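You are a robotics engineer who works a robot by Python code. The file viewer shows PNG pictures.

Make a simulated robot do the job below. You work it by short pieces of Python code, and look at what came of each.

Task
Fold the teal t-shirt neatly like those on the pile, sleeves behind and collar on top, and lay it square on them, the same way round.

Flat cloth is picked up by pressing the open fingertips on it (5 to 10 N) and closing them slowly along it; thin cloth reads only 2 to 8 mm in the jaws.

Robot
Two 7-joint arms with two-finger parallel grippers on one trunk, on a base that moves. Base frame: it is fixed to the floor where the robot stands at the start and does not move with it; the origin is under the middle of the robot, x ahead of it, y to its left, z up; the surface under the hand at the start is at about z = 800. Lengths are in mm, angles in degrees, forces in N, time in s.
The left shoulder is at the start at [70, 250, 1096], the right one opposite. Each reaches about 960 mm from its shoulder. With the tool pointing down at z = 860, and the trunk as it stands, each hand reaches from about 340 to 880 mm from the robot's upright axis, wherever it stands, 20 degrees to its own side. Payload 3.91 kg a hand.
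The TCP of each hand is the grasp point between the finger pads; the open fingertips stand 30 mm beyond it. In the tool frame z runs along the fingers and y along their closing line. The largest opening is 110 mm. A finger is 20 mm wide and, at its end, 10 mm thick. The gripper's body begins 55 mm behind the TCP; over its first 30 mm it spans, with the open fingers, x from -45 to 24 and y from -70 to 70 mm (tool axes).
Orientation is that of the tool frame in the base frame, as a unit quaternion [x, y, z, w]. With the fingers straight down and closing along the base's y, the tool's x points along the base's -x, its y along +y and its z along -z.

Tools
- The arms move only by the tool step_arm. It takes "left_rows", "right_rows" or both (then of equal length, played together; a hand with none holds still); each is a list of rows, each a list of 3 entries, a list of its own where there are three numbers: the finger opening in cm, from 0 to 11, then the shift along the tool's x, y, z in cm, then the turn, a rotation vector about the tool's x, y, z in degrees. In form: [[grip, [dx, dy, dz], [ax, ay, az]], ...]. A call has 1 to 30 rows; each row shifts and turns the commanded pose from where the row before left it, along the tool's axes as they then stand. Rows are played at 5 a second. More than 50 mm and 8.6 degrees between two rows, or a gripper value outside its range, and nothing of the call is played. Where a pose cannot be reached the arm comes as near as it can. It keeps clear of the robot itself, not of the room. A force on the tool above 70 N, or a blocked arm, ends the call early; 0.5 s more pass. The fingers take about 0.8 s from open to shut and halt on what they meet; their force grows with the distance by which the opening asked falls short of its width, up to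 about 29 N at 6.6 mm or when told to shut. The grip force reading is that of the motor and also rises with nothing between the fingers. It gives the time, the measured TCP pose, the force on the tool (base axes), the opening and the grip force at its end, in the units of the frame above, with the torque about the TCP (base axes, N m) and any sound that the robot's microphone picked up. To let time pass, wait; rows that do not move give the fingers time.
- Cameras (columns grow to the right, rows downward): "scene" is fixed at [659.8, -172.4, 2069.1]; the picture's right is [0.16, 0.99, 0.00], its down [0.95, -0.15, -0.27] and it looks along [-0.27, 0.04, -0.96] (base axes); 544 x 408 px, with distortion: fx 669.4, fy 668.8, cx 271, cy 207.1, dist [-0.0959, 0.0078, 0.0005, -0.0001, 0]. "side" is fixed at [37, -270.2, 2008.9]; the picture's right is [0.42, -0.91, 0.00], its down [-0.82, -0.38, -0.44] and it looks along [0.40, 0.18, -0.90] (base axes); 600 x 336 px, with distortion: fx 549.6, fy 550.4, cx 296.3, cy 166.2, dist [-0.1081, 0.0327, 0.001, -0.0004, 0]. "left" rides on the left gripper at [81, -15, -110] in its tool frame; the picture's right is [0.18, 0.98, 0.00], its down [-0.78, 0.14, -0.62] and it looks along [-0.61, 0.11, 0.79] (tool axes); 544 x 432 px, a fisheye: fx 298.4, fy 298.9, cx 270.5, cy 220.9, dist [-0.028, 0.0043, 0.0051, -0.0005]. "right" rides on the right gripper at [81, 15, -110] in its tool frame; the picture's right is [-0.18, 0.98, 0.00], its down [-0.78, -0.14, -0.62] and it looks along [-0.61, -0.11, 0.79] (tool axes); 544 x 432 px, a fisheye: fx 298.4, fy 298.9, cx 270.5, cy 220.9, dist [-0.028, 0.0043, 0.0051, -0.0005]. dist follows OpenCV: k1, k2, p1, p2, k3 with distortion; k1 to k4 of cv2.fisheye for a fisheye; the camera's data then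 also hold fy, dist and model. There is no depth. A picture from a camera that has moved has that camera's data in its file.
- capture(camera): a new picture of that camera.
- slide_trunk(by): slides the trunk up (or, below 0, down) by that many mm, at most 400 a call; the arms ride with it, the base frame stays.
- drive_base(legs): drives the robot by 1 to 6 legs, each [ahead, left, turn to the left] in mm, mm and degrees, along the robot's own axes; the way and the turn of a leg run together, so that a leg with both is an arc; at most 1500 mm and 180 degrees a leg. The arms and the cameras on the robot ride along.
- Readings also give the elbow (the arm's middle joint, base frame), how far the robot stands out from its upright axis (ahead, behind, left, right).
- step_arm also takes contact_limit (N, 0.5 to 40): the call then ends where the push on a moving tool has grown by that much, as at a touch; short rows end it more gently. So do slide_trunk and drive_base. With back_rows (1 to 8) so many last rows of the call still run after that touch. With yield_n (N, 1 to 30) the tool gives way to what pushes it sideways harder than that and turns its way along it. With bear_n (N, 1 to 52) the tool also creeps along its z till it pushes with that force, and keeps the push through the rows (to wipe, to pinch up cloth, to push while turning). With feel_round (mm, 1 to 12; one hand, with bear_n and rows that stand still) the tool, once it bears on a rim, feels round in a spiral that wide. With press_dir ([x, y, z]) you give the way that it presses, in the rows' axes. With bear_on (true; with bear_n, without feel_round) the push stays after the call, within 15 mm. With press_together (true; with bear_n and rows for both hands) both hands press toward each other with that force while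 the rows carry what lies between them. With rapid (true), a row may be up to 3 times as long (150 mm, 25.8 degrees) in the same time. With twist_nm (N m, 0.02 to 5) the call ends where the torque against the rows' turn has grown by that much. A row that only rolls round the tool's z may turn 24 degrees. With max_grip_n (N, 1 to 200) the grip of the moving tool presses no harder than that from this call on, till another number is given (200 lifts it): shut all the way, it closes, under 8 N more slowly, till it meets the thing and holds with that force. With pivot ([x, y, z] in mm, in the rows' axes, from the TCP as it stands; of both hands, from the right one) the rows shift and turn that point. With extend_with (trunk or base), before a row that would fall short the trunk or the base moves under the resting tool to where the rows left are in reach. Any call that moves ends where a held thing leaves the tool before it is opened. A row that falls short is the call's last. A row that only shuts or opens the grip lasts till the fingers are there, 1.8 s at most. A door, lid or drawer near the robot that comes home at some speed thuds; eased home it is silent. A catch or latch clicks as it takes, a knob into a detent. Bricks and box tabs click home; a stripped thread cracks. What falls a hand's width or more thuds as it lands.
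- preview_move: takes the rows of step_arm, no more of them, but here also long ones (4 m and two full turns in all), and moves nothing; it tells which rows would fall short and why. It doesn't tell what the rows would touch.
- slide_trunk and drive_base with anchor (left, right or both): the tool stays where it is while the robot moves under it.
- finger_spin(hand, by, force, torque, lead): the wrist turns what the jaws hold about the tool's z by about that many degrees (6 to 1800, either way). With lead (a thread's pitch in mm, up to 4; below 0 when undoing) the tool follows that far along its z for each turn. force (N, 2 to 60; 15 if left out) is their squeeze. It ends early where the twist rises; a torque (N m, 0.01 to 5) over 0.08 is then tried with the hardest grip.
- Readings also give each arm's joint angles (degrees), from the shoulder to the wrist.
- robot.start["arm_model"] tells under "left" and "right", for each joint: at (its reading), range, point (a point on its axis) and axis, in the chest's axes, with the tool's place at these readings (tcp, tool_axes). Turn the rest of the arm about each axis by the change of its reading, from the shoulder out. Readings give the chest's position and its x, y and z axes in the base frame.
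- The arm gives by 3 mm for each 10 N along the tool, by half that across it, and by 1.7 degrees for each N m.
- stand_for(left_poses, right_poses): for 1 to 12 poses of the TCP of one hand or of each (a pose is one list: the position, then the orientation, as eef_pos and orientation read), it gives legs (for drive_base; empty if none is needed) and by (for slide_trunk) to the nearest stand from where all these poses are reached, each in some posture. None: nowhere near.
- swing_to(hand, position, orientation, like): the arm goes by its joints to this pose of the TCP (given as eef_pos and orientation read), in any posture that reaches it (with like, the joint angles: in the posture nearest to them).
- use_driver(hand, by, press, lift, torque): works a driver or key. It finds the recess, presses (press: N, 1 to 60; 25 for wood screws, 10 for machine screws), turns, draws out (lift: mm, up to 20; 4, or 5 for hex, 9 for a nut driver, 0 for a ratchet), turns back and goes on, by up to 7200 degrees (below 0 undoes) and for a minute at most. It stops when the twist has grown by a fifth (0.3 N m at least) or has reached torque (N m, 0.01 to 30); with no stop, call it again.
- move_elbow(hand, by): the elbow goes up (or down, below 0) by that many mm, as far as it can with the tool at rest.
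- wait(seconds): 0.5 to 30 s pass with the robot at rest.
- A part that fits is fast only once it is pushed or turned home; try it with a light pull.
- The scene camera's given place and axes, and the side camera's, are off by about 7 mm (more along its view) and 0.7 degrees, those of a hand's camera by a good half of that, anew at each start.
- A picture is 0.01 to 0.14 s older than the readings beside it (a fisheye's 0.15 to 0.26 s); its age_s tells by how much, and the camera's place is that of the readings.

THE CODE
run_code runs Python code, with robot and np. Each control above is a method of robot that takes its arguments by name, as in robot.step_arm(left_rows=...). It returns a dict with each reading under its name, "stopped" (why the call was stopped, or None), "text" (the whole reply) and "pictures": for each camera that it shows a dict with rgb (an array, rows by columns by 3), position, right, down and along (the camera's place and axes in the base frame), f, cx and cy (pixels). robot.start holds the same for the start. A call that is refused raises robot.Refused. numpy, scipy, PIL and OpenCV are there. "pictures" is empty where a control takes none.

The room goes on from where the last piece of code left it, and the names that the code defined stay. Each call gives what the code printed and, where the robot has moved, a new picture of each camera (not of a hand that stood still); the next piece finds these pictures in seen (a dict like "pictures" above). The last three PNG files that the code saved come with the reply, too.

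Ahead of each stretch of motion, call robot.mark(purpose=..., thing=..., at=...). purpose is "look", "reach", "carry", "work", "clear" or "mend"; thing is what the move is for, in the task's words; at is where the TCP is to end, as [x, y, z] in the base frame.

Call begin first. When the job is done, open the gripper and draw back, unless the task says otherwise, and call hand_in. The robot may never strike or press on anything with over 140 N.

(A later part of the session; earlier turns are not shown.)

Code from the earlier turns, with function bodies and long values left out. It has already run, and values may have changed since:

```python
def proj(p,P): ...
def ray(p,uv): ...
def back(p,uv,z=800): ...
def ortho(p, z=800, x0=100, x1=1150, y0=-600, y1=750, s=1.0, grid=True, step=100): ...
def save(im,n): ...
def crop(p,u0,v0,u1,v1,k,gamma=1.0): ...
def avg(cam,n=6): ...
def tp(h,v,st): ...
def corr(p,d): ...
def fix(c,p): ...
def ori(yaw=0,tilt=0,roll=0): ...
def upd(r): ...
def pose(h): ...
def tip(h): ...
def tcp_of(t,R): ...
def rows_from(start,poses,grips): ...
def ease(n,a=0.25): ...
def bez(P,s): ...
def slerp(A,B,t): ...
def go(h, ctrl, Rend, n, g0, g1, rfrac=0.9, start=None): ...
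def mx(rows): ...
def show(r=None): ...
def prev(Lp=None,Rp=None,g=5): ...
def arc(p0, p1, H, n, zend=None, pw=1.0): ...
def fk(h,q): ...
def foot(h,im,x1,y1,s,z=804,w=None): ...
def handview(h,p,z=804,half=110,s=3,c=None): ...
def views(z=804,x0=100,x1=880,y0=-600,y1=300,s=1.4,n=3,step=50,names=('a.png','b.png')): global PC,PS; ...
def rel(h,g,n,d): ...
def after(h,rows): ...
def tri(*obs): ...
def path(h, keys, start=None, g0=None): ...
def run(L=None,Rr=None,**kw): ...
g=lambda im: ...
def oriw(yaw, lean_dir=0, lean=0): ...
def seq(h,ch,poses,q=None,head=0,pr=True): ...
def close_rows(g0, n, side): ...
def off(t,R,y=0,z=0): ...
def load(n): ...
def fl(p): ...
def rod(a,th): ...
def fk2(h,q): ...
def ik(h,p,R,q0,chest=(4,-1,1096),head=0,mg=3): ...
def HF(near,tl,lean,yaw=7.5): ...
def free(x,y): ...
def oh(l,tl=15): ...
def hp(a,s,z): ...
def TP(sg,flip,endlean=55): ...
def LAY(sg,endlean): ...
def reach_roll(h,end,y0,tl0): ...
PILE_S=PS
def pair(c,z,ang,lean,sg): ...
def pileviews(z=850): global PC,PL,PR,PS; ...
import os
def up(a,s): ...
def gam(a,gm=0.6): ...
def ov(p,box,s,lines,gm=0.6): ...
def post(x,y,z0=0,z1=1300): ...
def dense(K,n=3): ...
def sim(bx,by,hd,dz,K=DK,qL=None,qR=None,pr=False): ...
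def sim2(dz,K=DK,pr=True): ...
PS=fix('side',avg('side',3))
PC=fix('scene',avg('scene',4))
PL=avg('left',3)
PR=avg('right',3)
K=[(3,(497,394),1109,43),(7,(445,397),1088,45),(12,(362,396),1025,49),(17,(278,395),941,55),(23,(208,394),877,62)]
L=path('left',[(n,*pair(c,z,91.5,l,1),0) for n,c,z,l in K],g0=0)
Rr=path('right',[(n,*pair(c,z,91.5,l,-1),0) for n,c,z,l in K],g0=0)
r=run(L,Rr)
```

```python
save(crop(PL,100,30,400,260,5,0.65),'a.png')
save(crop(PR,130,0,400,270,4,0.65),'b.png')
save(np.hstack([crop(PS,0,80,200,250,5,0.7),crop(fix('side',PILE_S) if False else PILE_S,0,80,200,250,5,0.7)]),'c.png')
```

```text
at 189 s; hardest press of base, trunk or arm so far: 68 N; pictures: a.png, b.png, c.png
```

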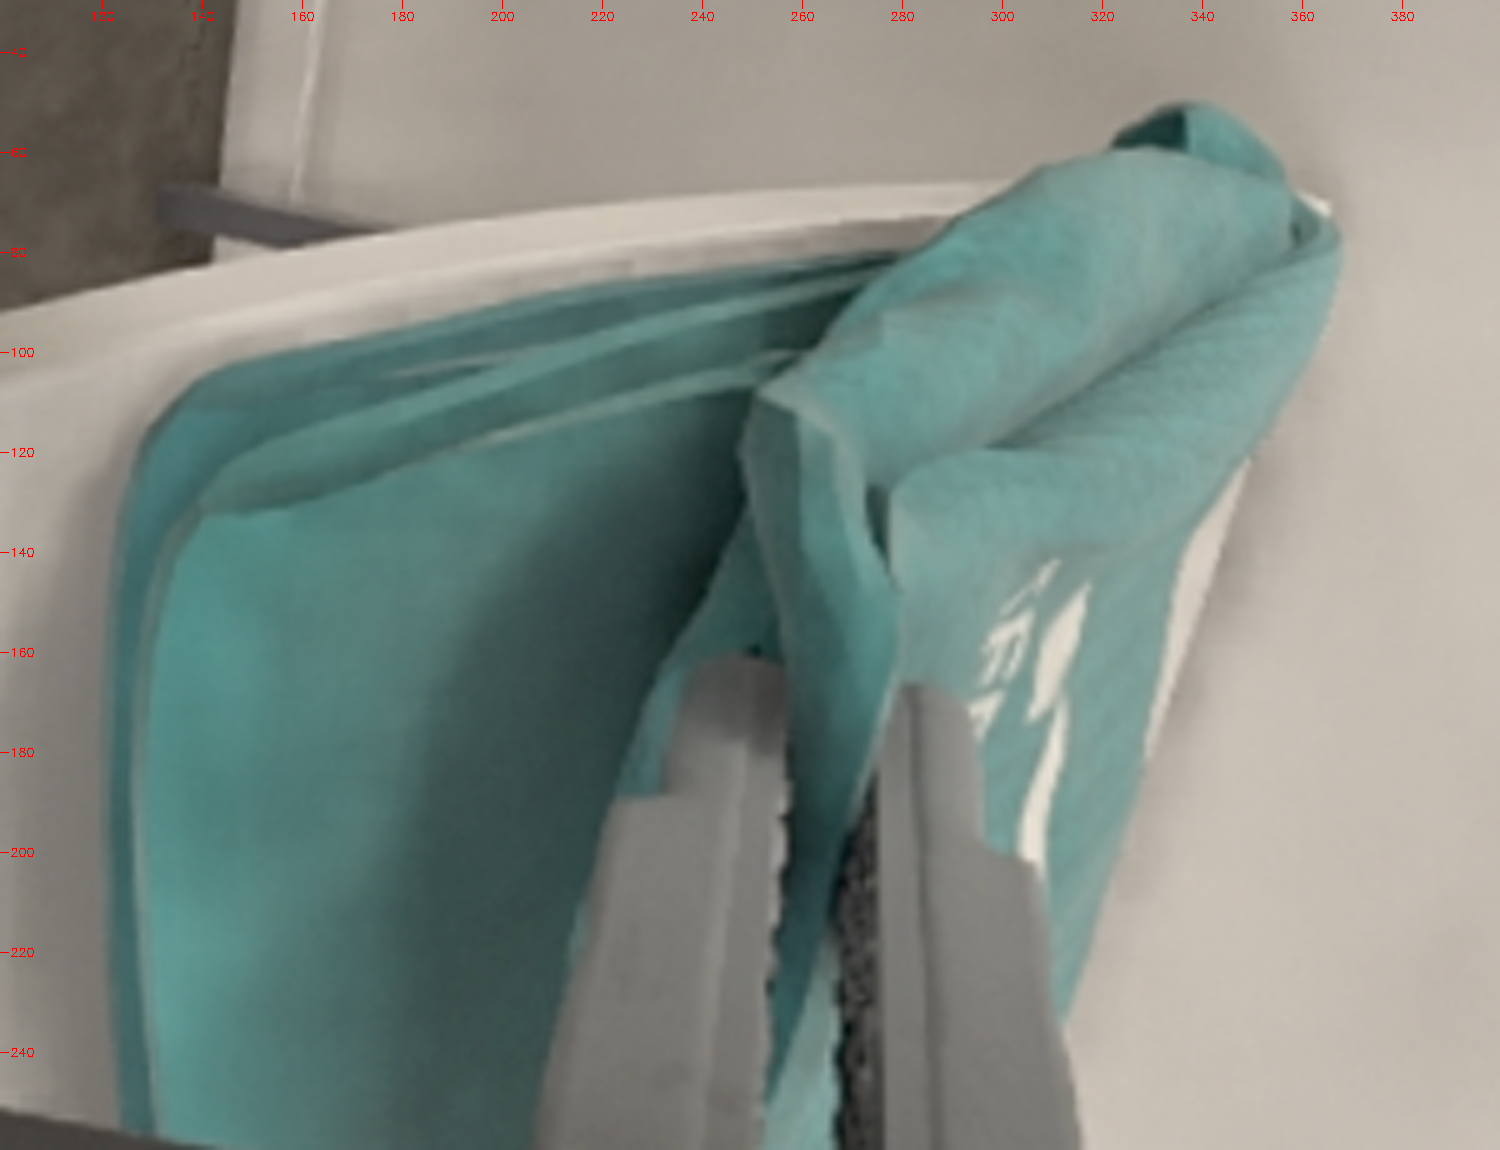

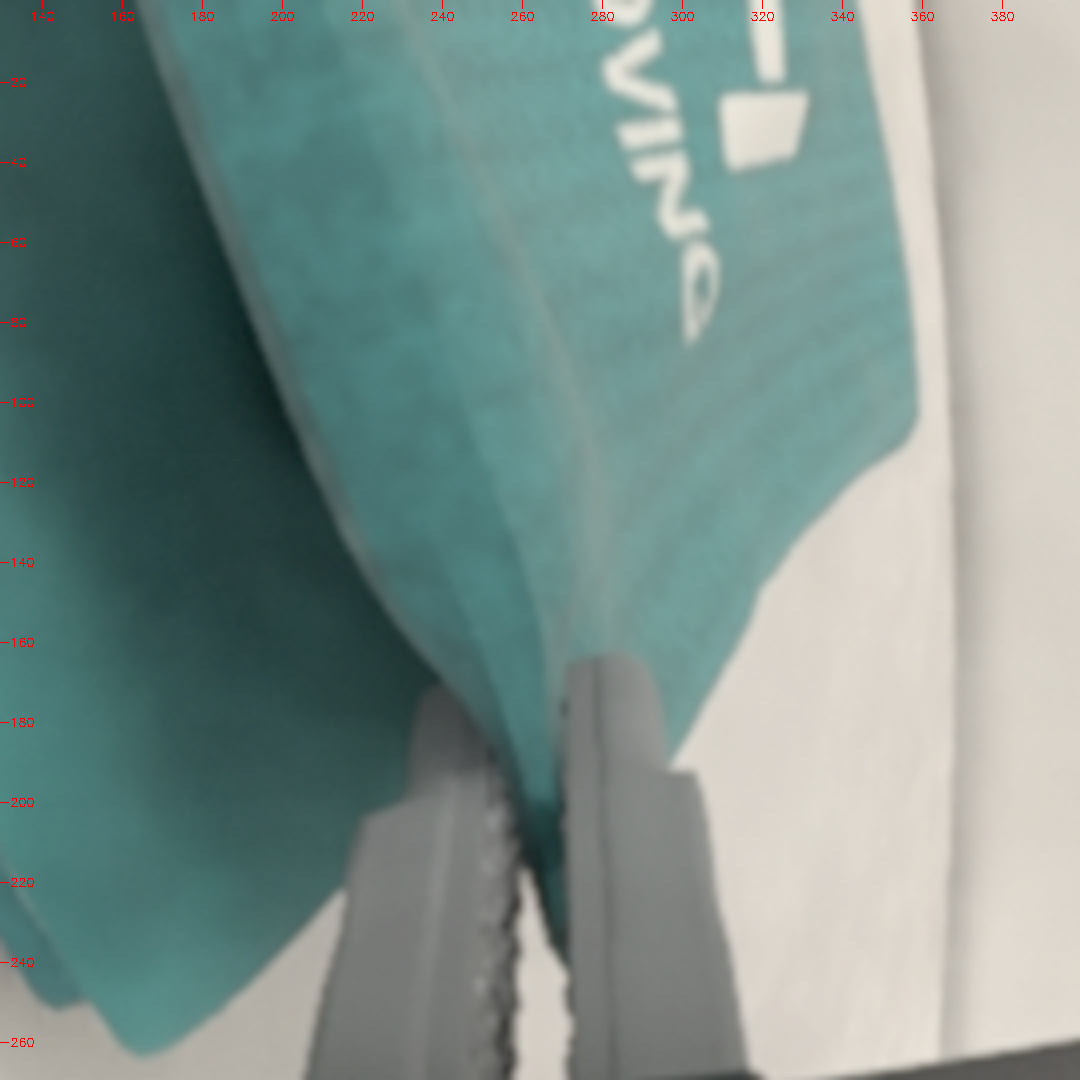

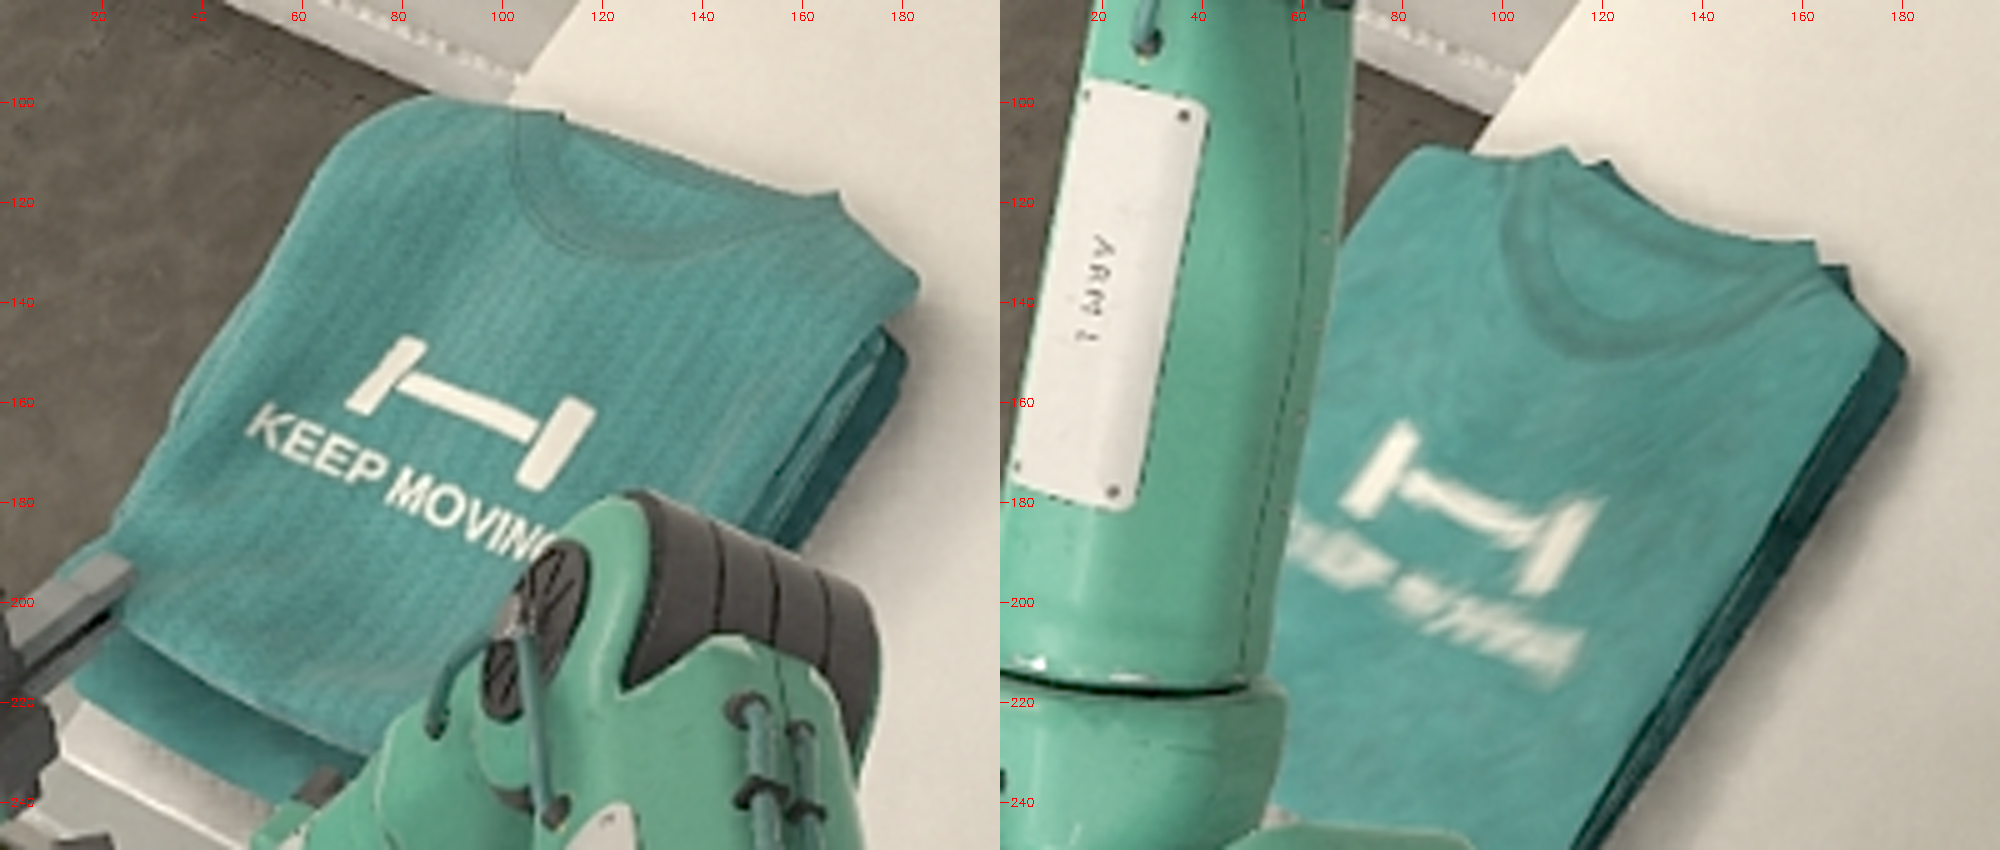

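```python
def T(n,*o):
    X,e=tri(*o);print(n,np.round(X),e);return X
T('collar tip R',(PS,(167,118)),(PC,(515.5,290)))
T('shoulder R',(PS,(183.5,136)),(PC,(475,277)))
T('shoulder R hand',(PS,(183.5,136)),(PR,(358,108)))
T('bell R far out',(PS,(118.5,161.5)),(PC,(509.5,198)),(PR,(328,39)))
T('bell R near out',(PS,(108.5,178)),(PC,(503.5,175)),(PR,(311.5,41.5)))
T('bell L far out',(PS,(79.5,146.5)),(PL,(317,146)))
T('K',(PS,(50,165)),(PL,(302,152)))
for uv in[(338,50),(357,62),(367,78),(322,59),(310,63),(252,108),(278,127)]:
    o=PL['position'];v=ray(PL,uv)[0];print(uv,[(np.round(o+v*(x-o[0])/v[0]).tolist(),np.round(proj(PS,o+v*(x-o[0])/v[0])[0]).tolist()) for x in((200,230,260) if uv[0]<300 else (350,400,450,490))])
for nm,uv in[('pile top near L',(140,132)),('pile low near L',(136,108))]:print(nm,np.round(back(PL,uv,835)),np.round(back(PL,uv,815)))
print('pile near R',np.round(back(PR,(165,263),835)))
```

```text
collar tip R [548. 330. 821.] 0.8
shoulder R [512. 253. 841.] 1.4
shoulder R hand [502. 243. 858.] 4.7
bell R far out [378. 349. 863.] 2.5
bell R near out [331. 349. 863.] 0.9
bell L far out [376. 468. 856.] 1.4
K [298. 492. 868.] 3.9
(338, 50) [([350.0, 579.0, 858.0], [37.0, 138.0]), ([400.0, 578.0, 844.0], [51.0, 124.0]), ([450.0, 577.0, 831.0], [65.0, 112.0]), ([490.0, 577.0, 820.0], [75.0, 102.0])]
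(357, 62) [([350.0, 573.0, 878.0], [35.0, 134.0]), ([400.0, 571.0, 868.0], [49.0, 120.0]), ([450.0, 569.0, 858.0], [63.0, 107.0]), ([490.0, 568.0, 850.0], [74.0, 97.0])]
(367, 78) [([350.0, 561.0, 891.0], [37.0, 133.0]), ([400.0, 557.0, 883.0], [51.0, 119.0]), ([450.0, 554.0, 876.0], [66.0, 106.0]), ([490.0, 551.0, 870.0], [77.0, 95.0])]
(322, 59) [([350.0, 566.0, 845.0], [43.0, 142.0]), ([400.0, 563.0, 829.0], [58.0, 129.0]), ([450.0, 560.0, 813.0], [72.0, 118.0]), ([490.0, 557.0, 801.0], [84.0, 108.0])]
(310, 63) [([350.0, 558.0, 835.0], [47.0, 145.0]), ([400.0, 554.0, 817.0], [63.0, 133.0]), ([450.0, 550.0, 799.0], [77.0, 122.0]), ([490.0, 547.0, 785.0], [89.0, 113.0])]
(252, 108) [([200.0, 542.0, 864.0], [11.0, 193.0]), ([230.0, 532.0, 848.0], [24.0, 187.0]), ([260.0, 523.0, 831.0], [38.0, 181.0])]
(278, 127) [([200.0, 537.0, 880.0], [9.0, 191.0]), ([230.0, 526.0, 867.0], [23.0, 185.0]), ([260.0, 515.0, 855.0], [36.0, 178.0])]
pile top near L [[153. 532. 835.]] [[170. 522. 815.]]
pile low near L [[151. 544. 835.]] [[167. 536. 815.]]
pile near R [[155. 260. 835.]]
at 189 s; hardest press of base, trunk or arm so far: 68 N; pictures: none, as the robot has not moved
```

```python
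for nm,X in[('far L',(831,541,801)),('near L',(135,541,801))]:print(nm,proj(PL,X),proj(PS,X))
print(np.round(back(PL,np.array([(365,70),(300,69),(240,73),(180,82),(100,100),(40,116)]),801)))
print(np.round(back(PS,np.array([(160,20),(102,99),(11,229)]),801)))
print(np.round(back(PL,np.array([(300,66),(240,68),(180,76)]),775)))
print(PL['position'])
save(crop(PL,20,30,400,200,4,0.8),'a.png')
im=ov(PL,(20,30,400,200),4,[(np.c_[np.linspace(135,831,40),np.full(40,541),np.full(40,801)],'red'),(np.c_[np.full(40,135),np.linspace(300,541,40),np.full(40,801)],'red'),(np.c_[np.full(40,831),np.linspace(300,541,40),np.full(40,801)],'red')],0.8)
save(im,'b.png')
```

```text
far L [[362.6  70.2]] [[156.1  18.3]]
near L [[ 69.9 109.6]] [[  6.9 226.4]]
[[866. 542. 801.]
 [415. 542. 801.]
 [284. 542. 801.]
 [214. 541. 801.]
 [153. 541. 801.]
 [119. 543. 801.]]
[[830. 527. 801.]
 [535. 529. 801.]
 [134. 528. 801.]]
[[480. 539. 775.]
 [324. 540. 775.]
 [241. 538. 775.]]
[ 71.8 581.9 933.7]
at 189 s; hardest press of base, trunk or arm so far: 68 N; pictures: a.png, b.png
```

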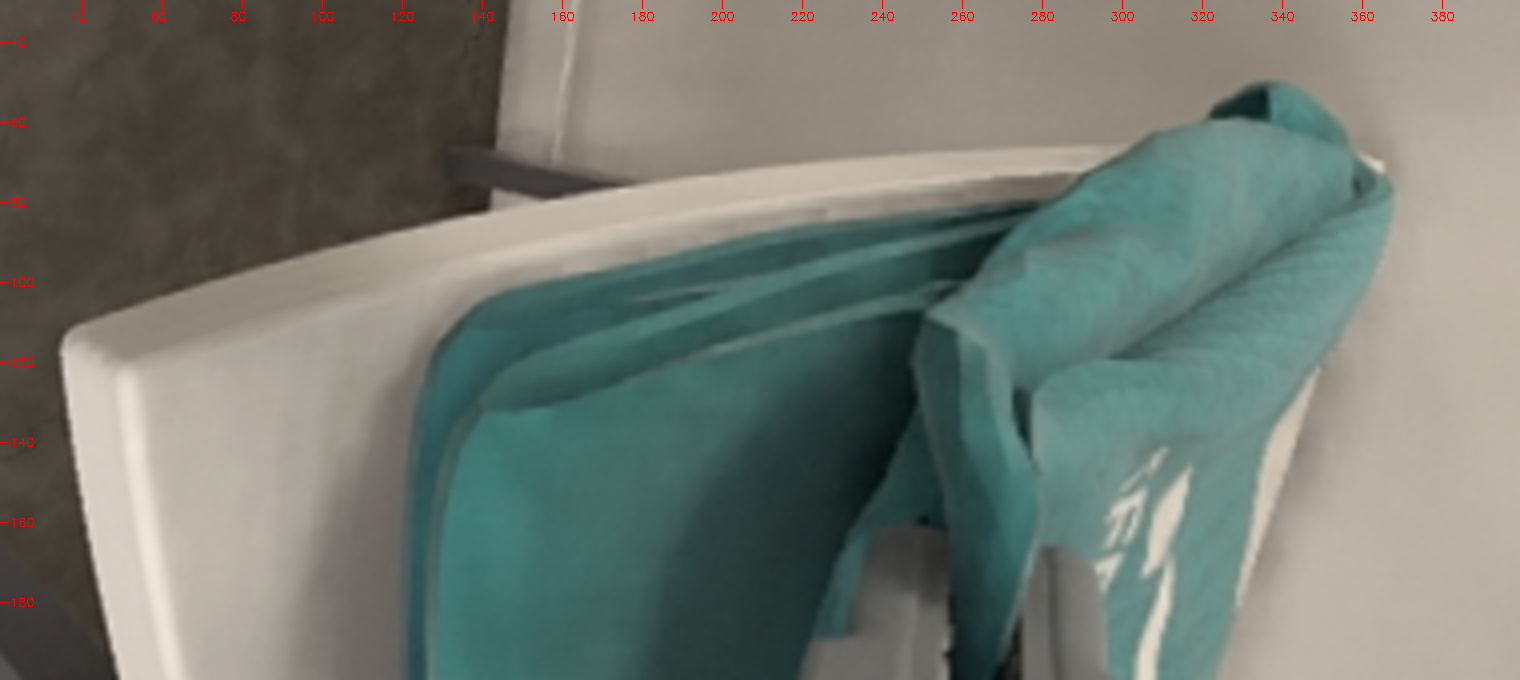

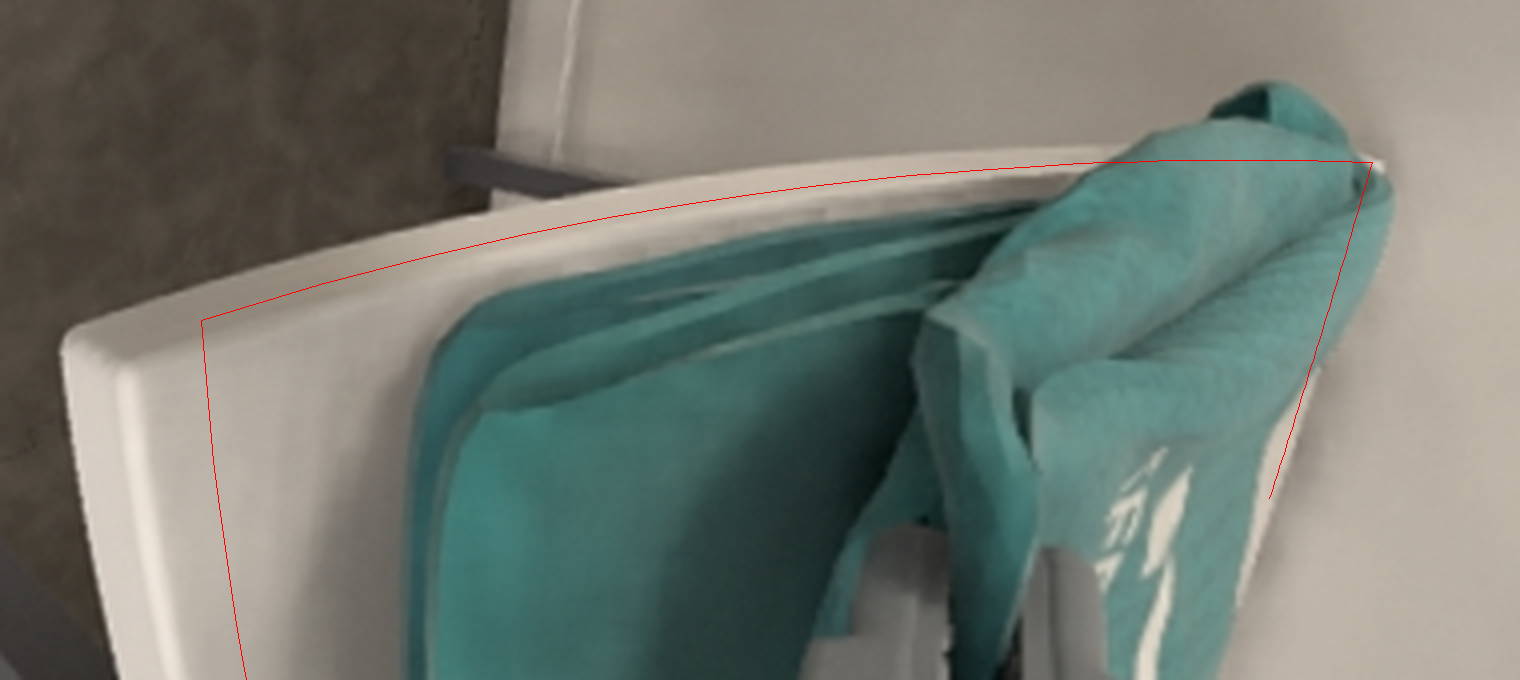

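```python
K=[(4,(194,387),868,64),(8,(180,381),854,66)]
L=path('left',[(n,*pair(c,z,91.0,l,1),0) for n,c,z,l in K],g0=0)
Rr=path('right',[(n,*pair(c,z,91.0,l,-1),0) for n,c,z,l in K],g0=0)
robot.mark(purpose='carry',thing='teal t-shirt',at=[float(v) for v in tcp_of(*pair((180,381),854,91,66,1))])
r=run(L,Rr)
pileviews(855)
save(np.hstack([crop(PL,100,30,400,260,3,0.65),crop(PR,100,30,400,260,3,0.65)]),'c.png')
```

```text
L [7.1 0.8]
R [7.1 0.7]
stopped: None t 191.2
left tip [177.9 491.8 856.4] z [ 91.6   2.  -40. ] F [1.6, 2.0, 4.2] w 7.0 gf 18.3 
   q [13.5, 39.0, -48.1, 86.8, -20.3, -7.0, -29.3] elb [-368.0, 503.1, 1086.9]
right tip [182.4 270.2 851.8] z [ 91.5   1.5 -40.4] F [1.2, -1.5, 2.3] w 7.3 gf 23.7 
   q [62.1, -13.0, -137.9, 74.4, -152.1, 102.5, 60.2] elb [164.9, 76.0, 1202.0]
base [-258.5, -2.1, 29.9] chest [-256.1, 4.0, 1395.3]
at 195 s; hardest press of base, trunk or arm so far: 68 N; pictures: scene, right, left, side, a.png, b.png, c.png
```

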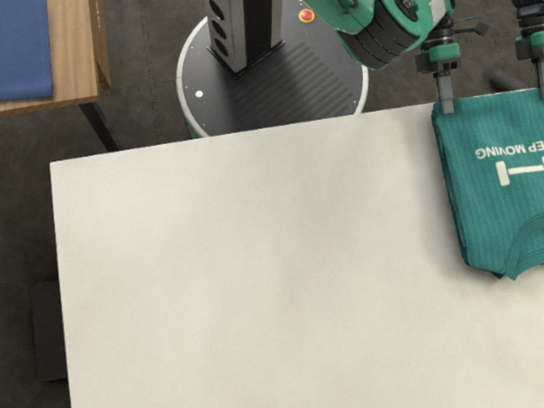

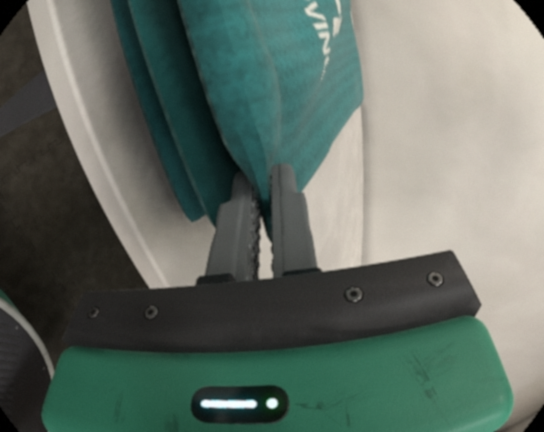

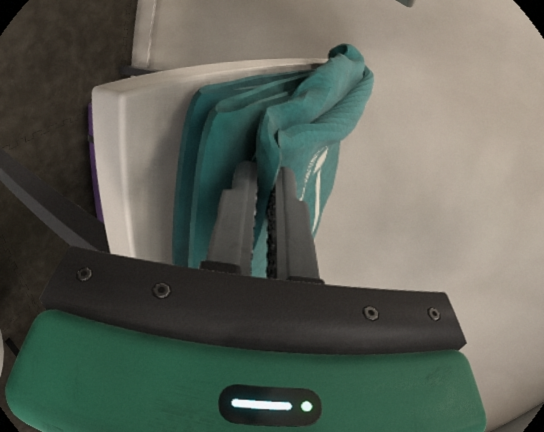

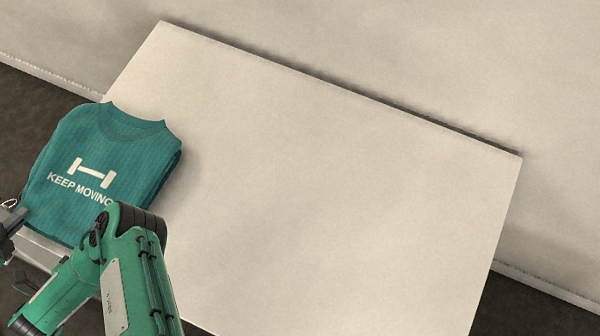

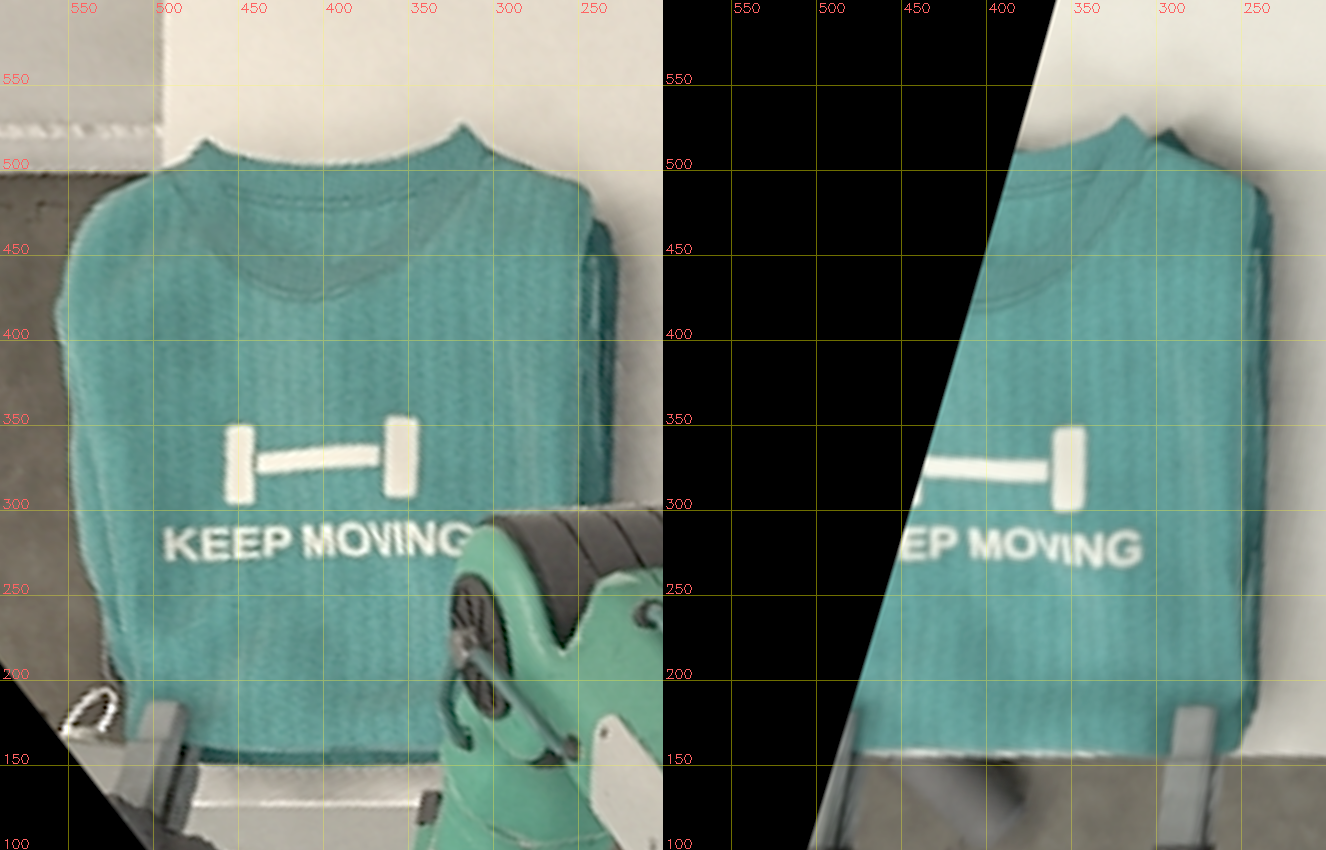

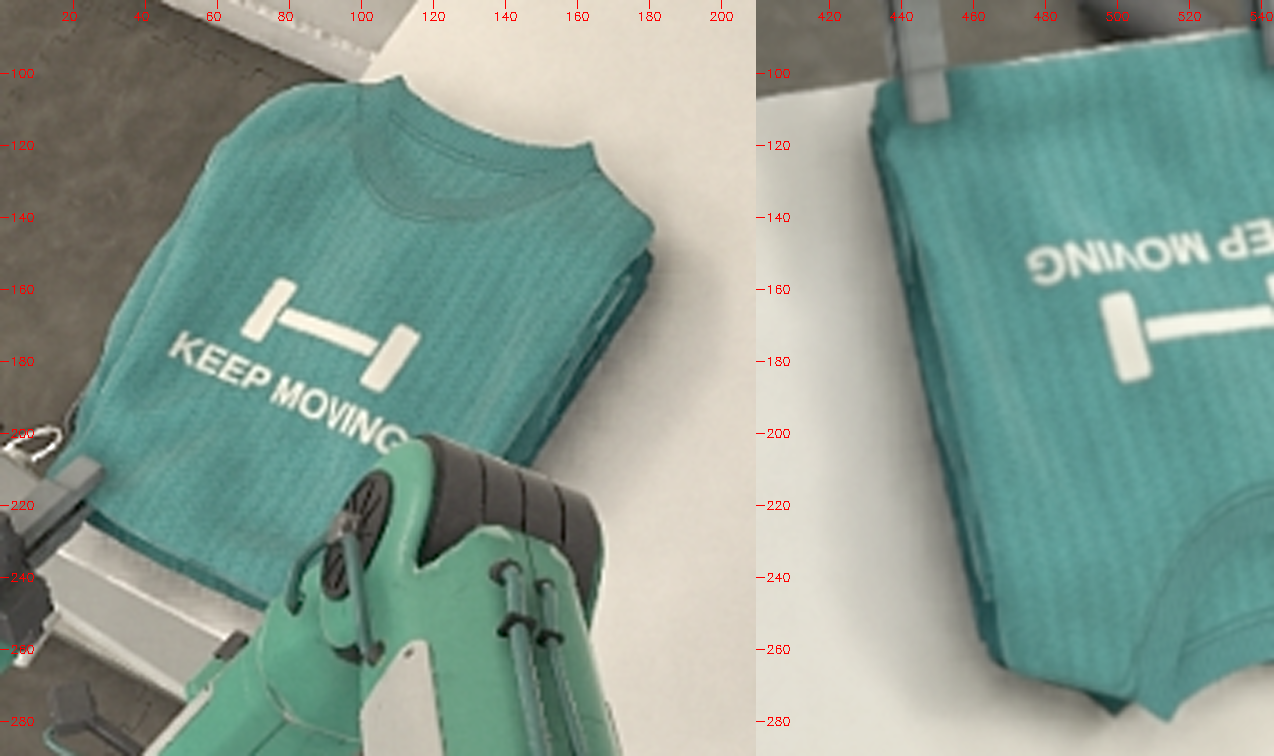

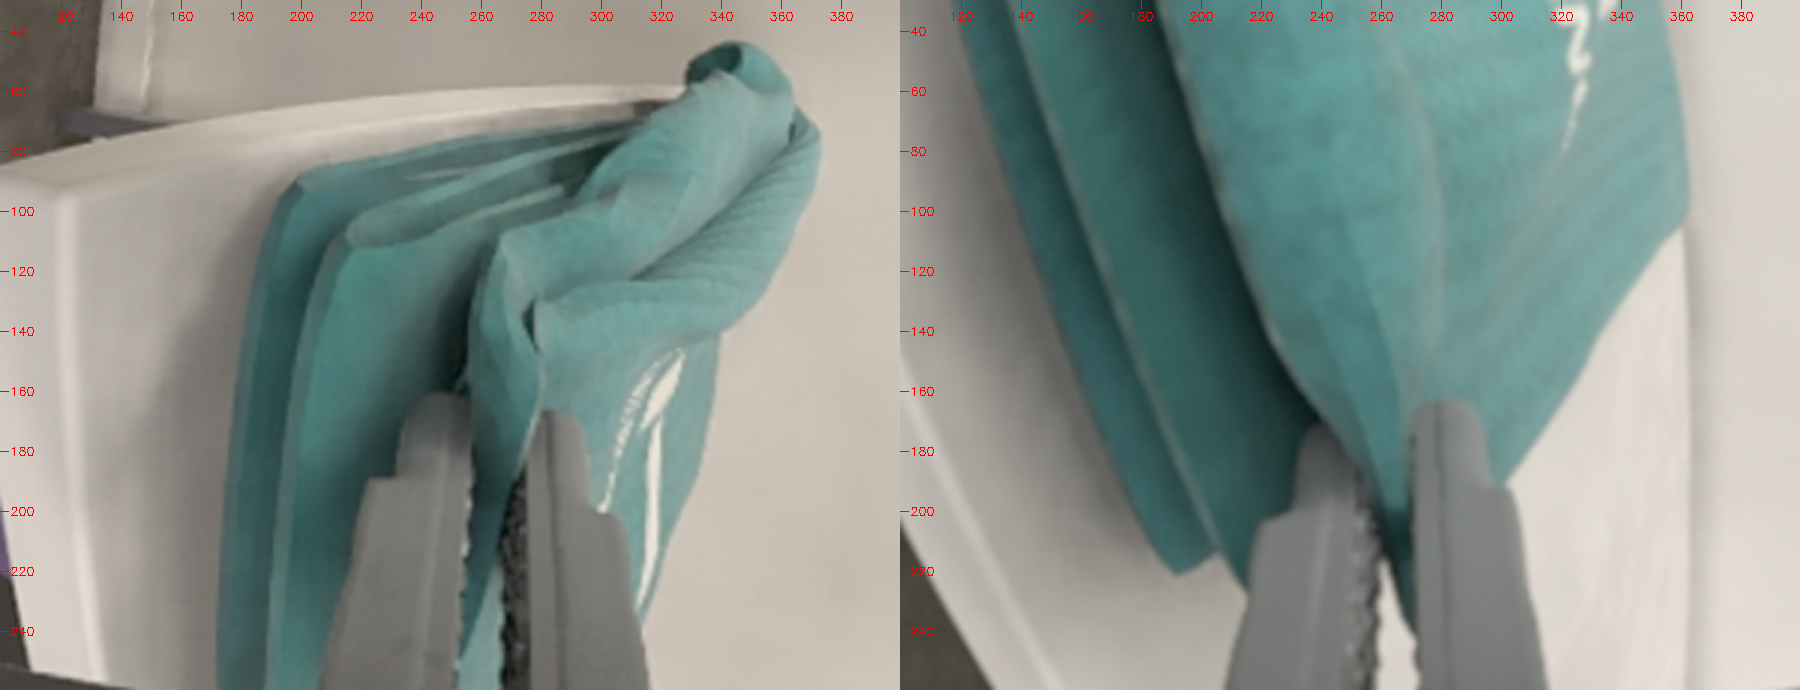

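```python
rows={}
for h in('left','right'):
    p,R=pose(h);t=tip(h);assert R.apply([0,1,0])[2]>0.8
    up_=np.array([0,0,2.0 if h=='left' else 0.5]);u=np.array([np.cos(np.radians(1)),np.sin(np.radians(1)),0])
    t1=off(t,R,y=9.5)+up_
    R2=oriw(91-180,1,55)
    rows[h]=path(h,[(1,off(t,R,y=2.5)+up_*0.5,R,1.3),(2,off(t,R,y=6)+up_,R,2.0),(3,t1,R,2.6),(4,t1,R,2.6),(10,t1-u*50,R,2.6),(12,t1-u*62+[0,0,14],R,3.0),(18,t1-u*66+[0,0,125],R2,5.0)],g0=0.7)
    print(h,np.round(t1-u*66+[0,0,125]))
robot.mark(purpose='clear',thing='teal t-shirt',at=[float(v) for v in tcp_of(t1-u*66+[0,0,125],R2)])
r=run(rows['left'],rows['right'])
pileviews(855)
save(np.hstack([up(gam(PL['rgb'],0.7),1.8),up(gam(PR['rgb'],0.7),1.8)]),'c.png')
```

```text
left [116. 491. 992.]
right [120. 269. 986.]
L [26.7  2.7]
R [26.7  2.7]
stopped: None t 199.2
left tip [115.9 491.3 991. ] z [ 81.6   1.4 -57.8] F [0.3, 0.6, 0.2] w 49.0 gf 0.0 
   q [33.2, 62.6, -68.1, 116.1, 11.1, -29.5, -36.0] elb [-397.0, 610.0, 1230.0]
right tip [120.3 270.  986.2] z [ 82.2   1.9 -57. ] F [0.5, -1.2, 2.1] w 48.4 gf 0.1 
   q [77.0, -10.7, -124.8, 100.2, -137.7, 110.5, 61.3] elb [208.1, 85.8, 1295.1]
base [-258.5, -2.1, 29.9] chest [-255.9, 4.5, 1393.8]
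at 199 s; hardest press of base, trunk or arm so far: 68 N; pictures: scene, right, left, side, a.png, b.png, c.png
```

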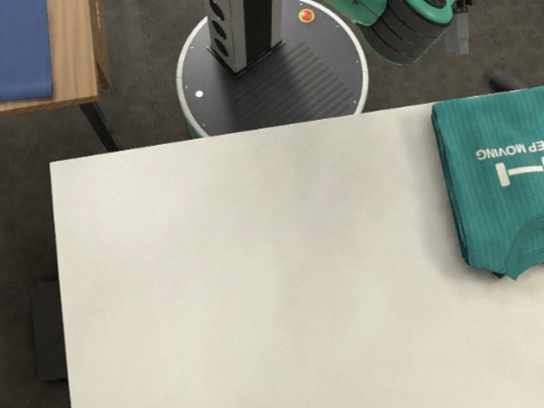

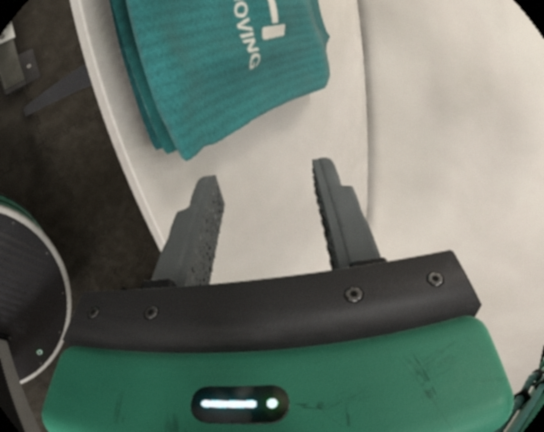

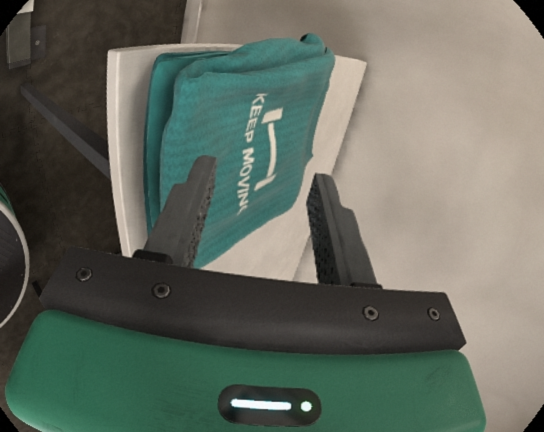

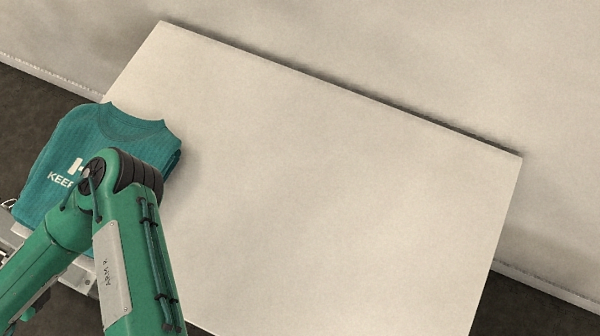

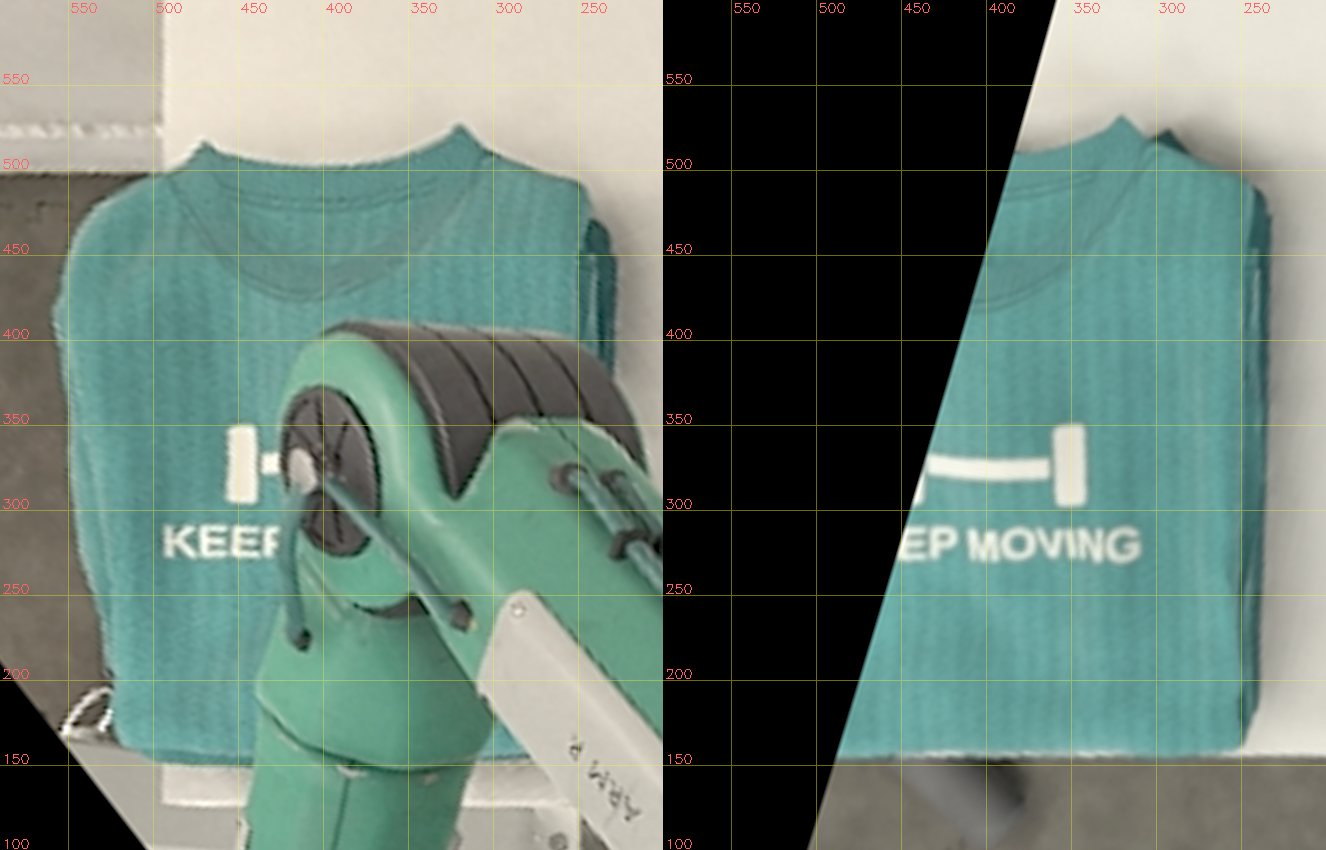

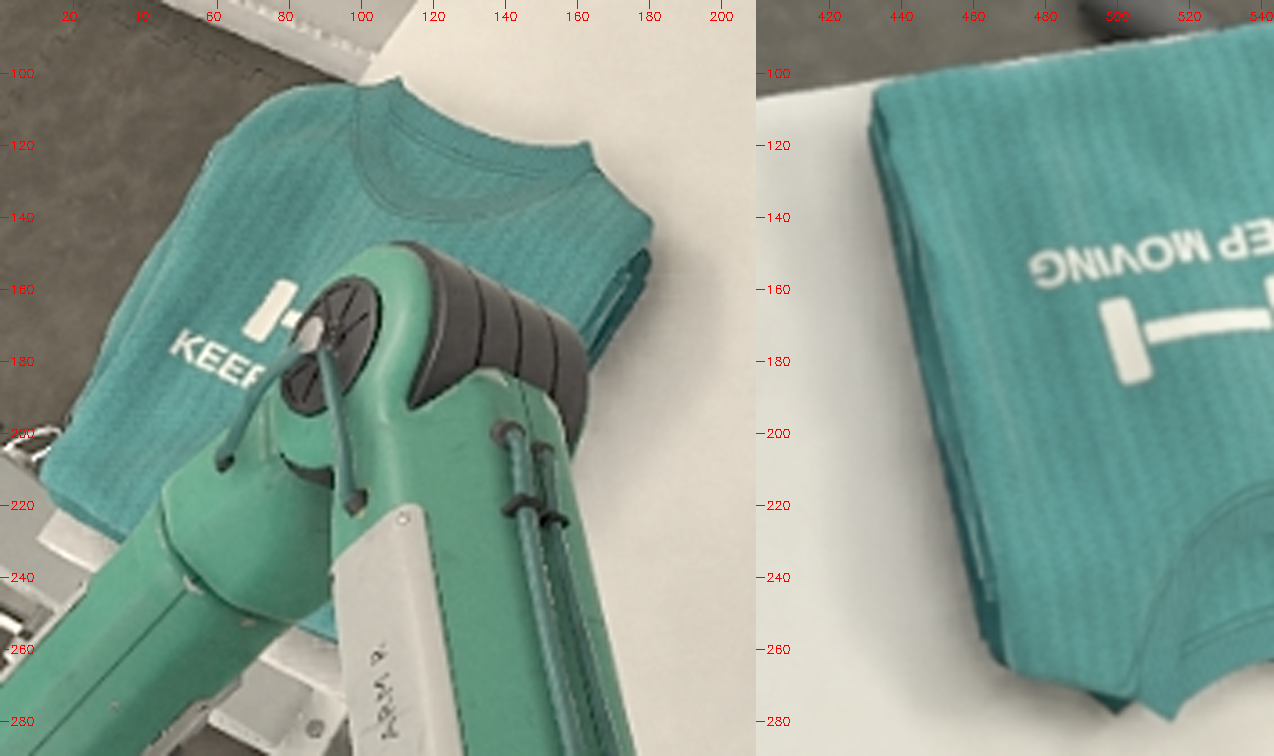

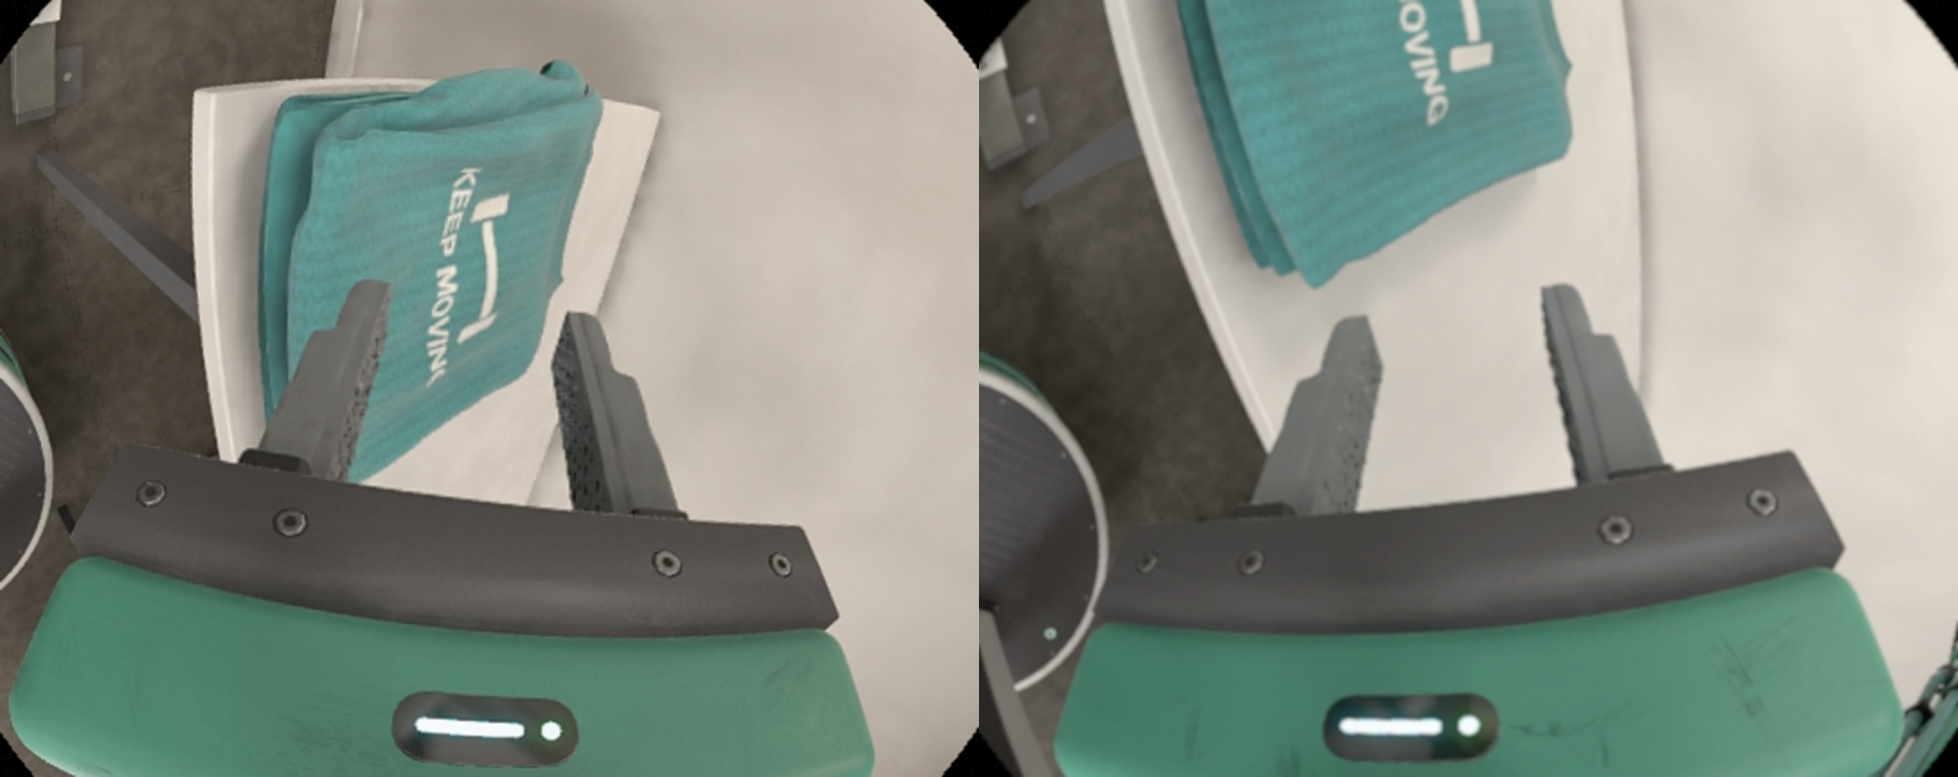

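```python
fs=sorted(os.listdir('pics'));ln=[f[:-4] for f in fs if f.endswith('left.png')][-14:]
for n in ln:print(n,np.round(load(n)['position']))
PL2=[load(n) for n in ln if abs(load(n)['position'][2]-900)<15][-1]
PL=avg('left',8);PS=fix('side',avg('side',8))
save(crop(PL,140,20,370,130,8,0.7),'a.png')
save(crop(PL2,240,30,390,140,9,0.7),'b.png')
save(crop(PS,0,90,130,230,8,0.7),'c.png')
```

```text
516_left [ 410.  570. 1212.]
517_left [ 410.  570. 1212.]
531_left [ 72. 582. 934.]
532_left [ 72. 582. 934.]
533_left [ 72. 582. 934.]
537_left [ 72. 582. 934.]
548_left [ 42. 570. 899.]
549_left [ 42. 570. 899.]
550_left [ 42. 570. 899.]
554_left [ 42. 570. 899.]
565_left [  -8.  570. 1060.]
566_left [  -8.  570. 1060.]
567_left [  -8.  570. 1060.]
571_left [  -8.  570. 1060.]
at 199 s; hardest press of base, trunk or arm so far: 68 N; pictures: a.png, b.png, c.png
```

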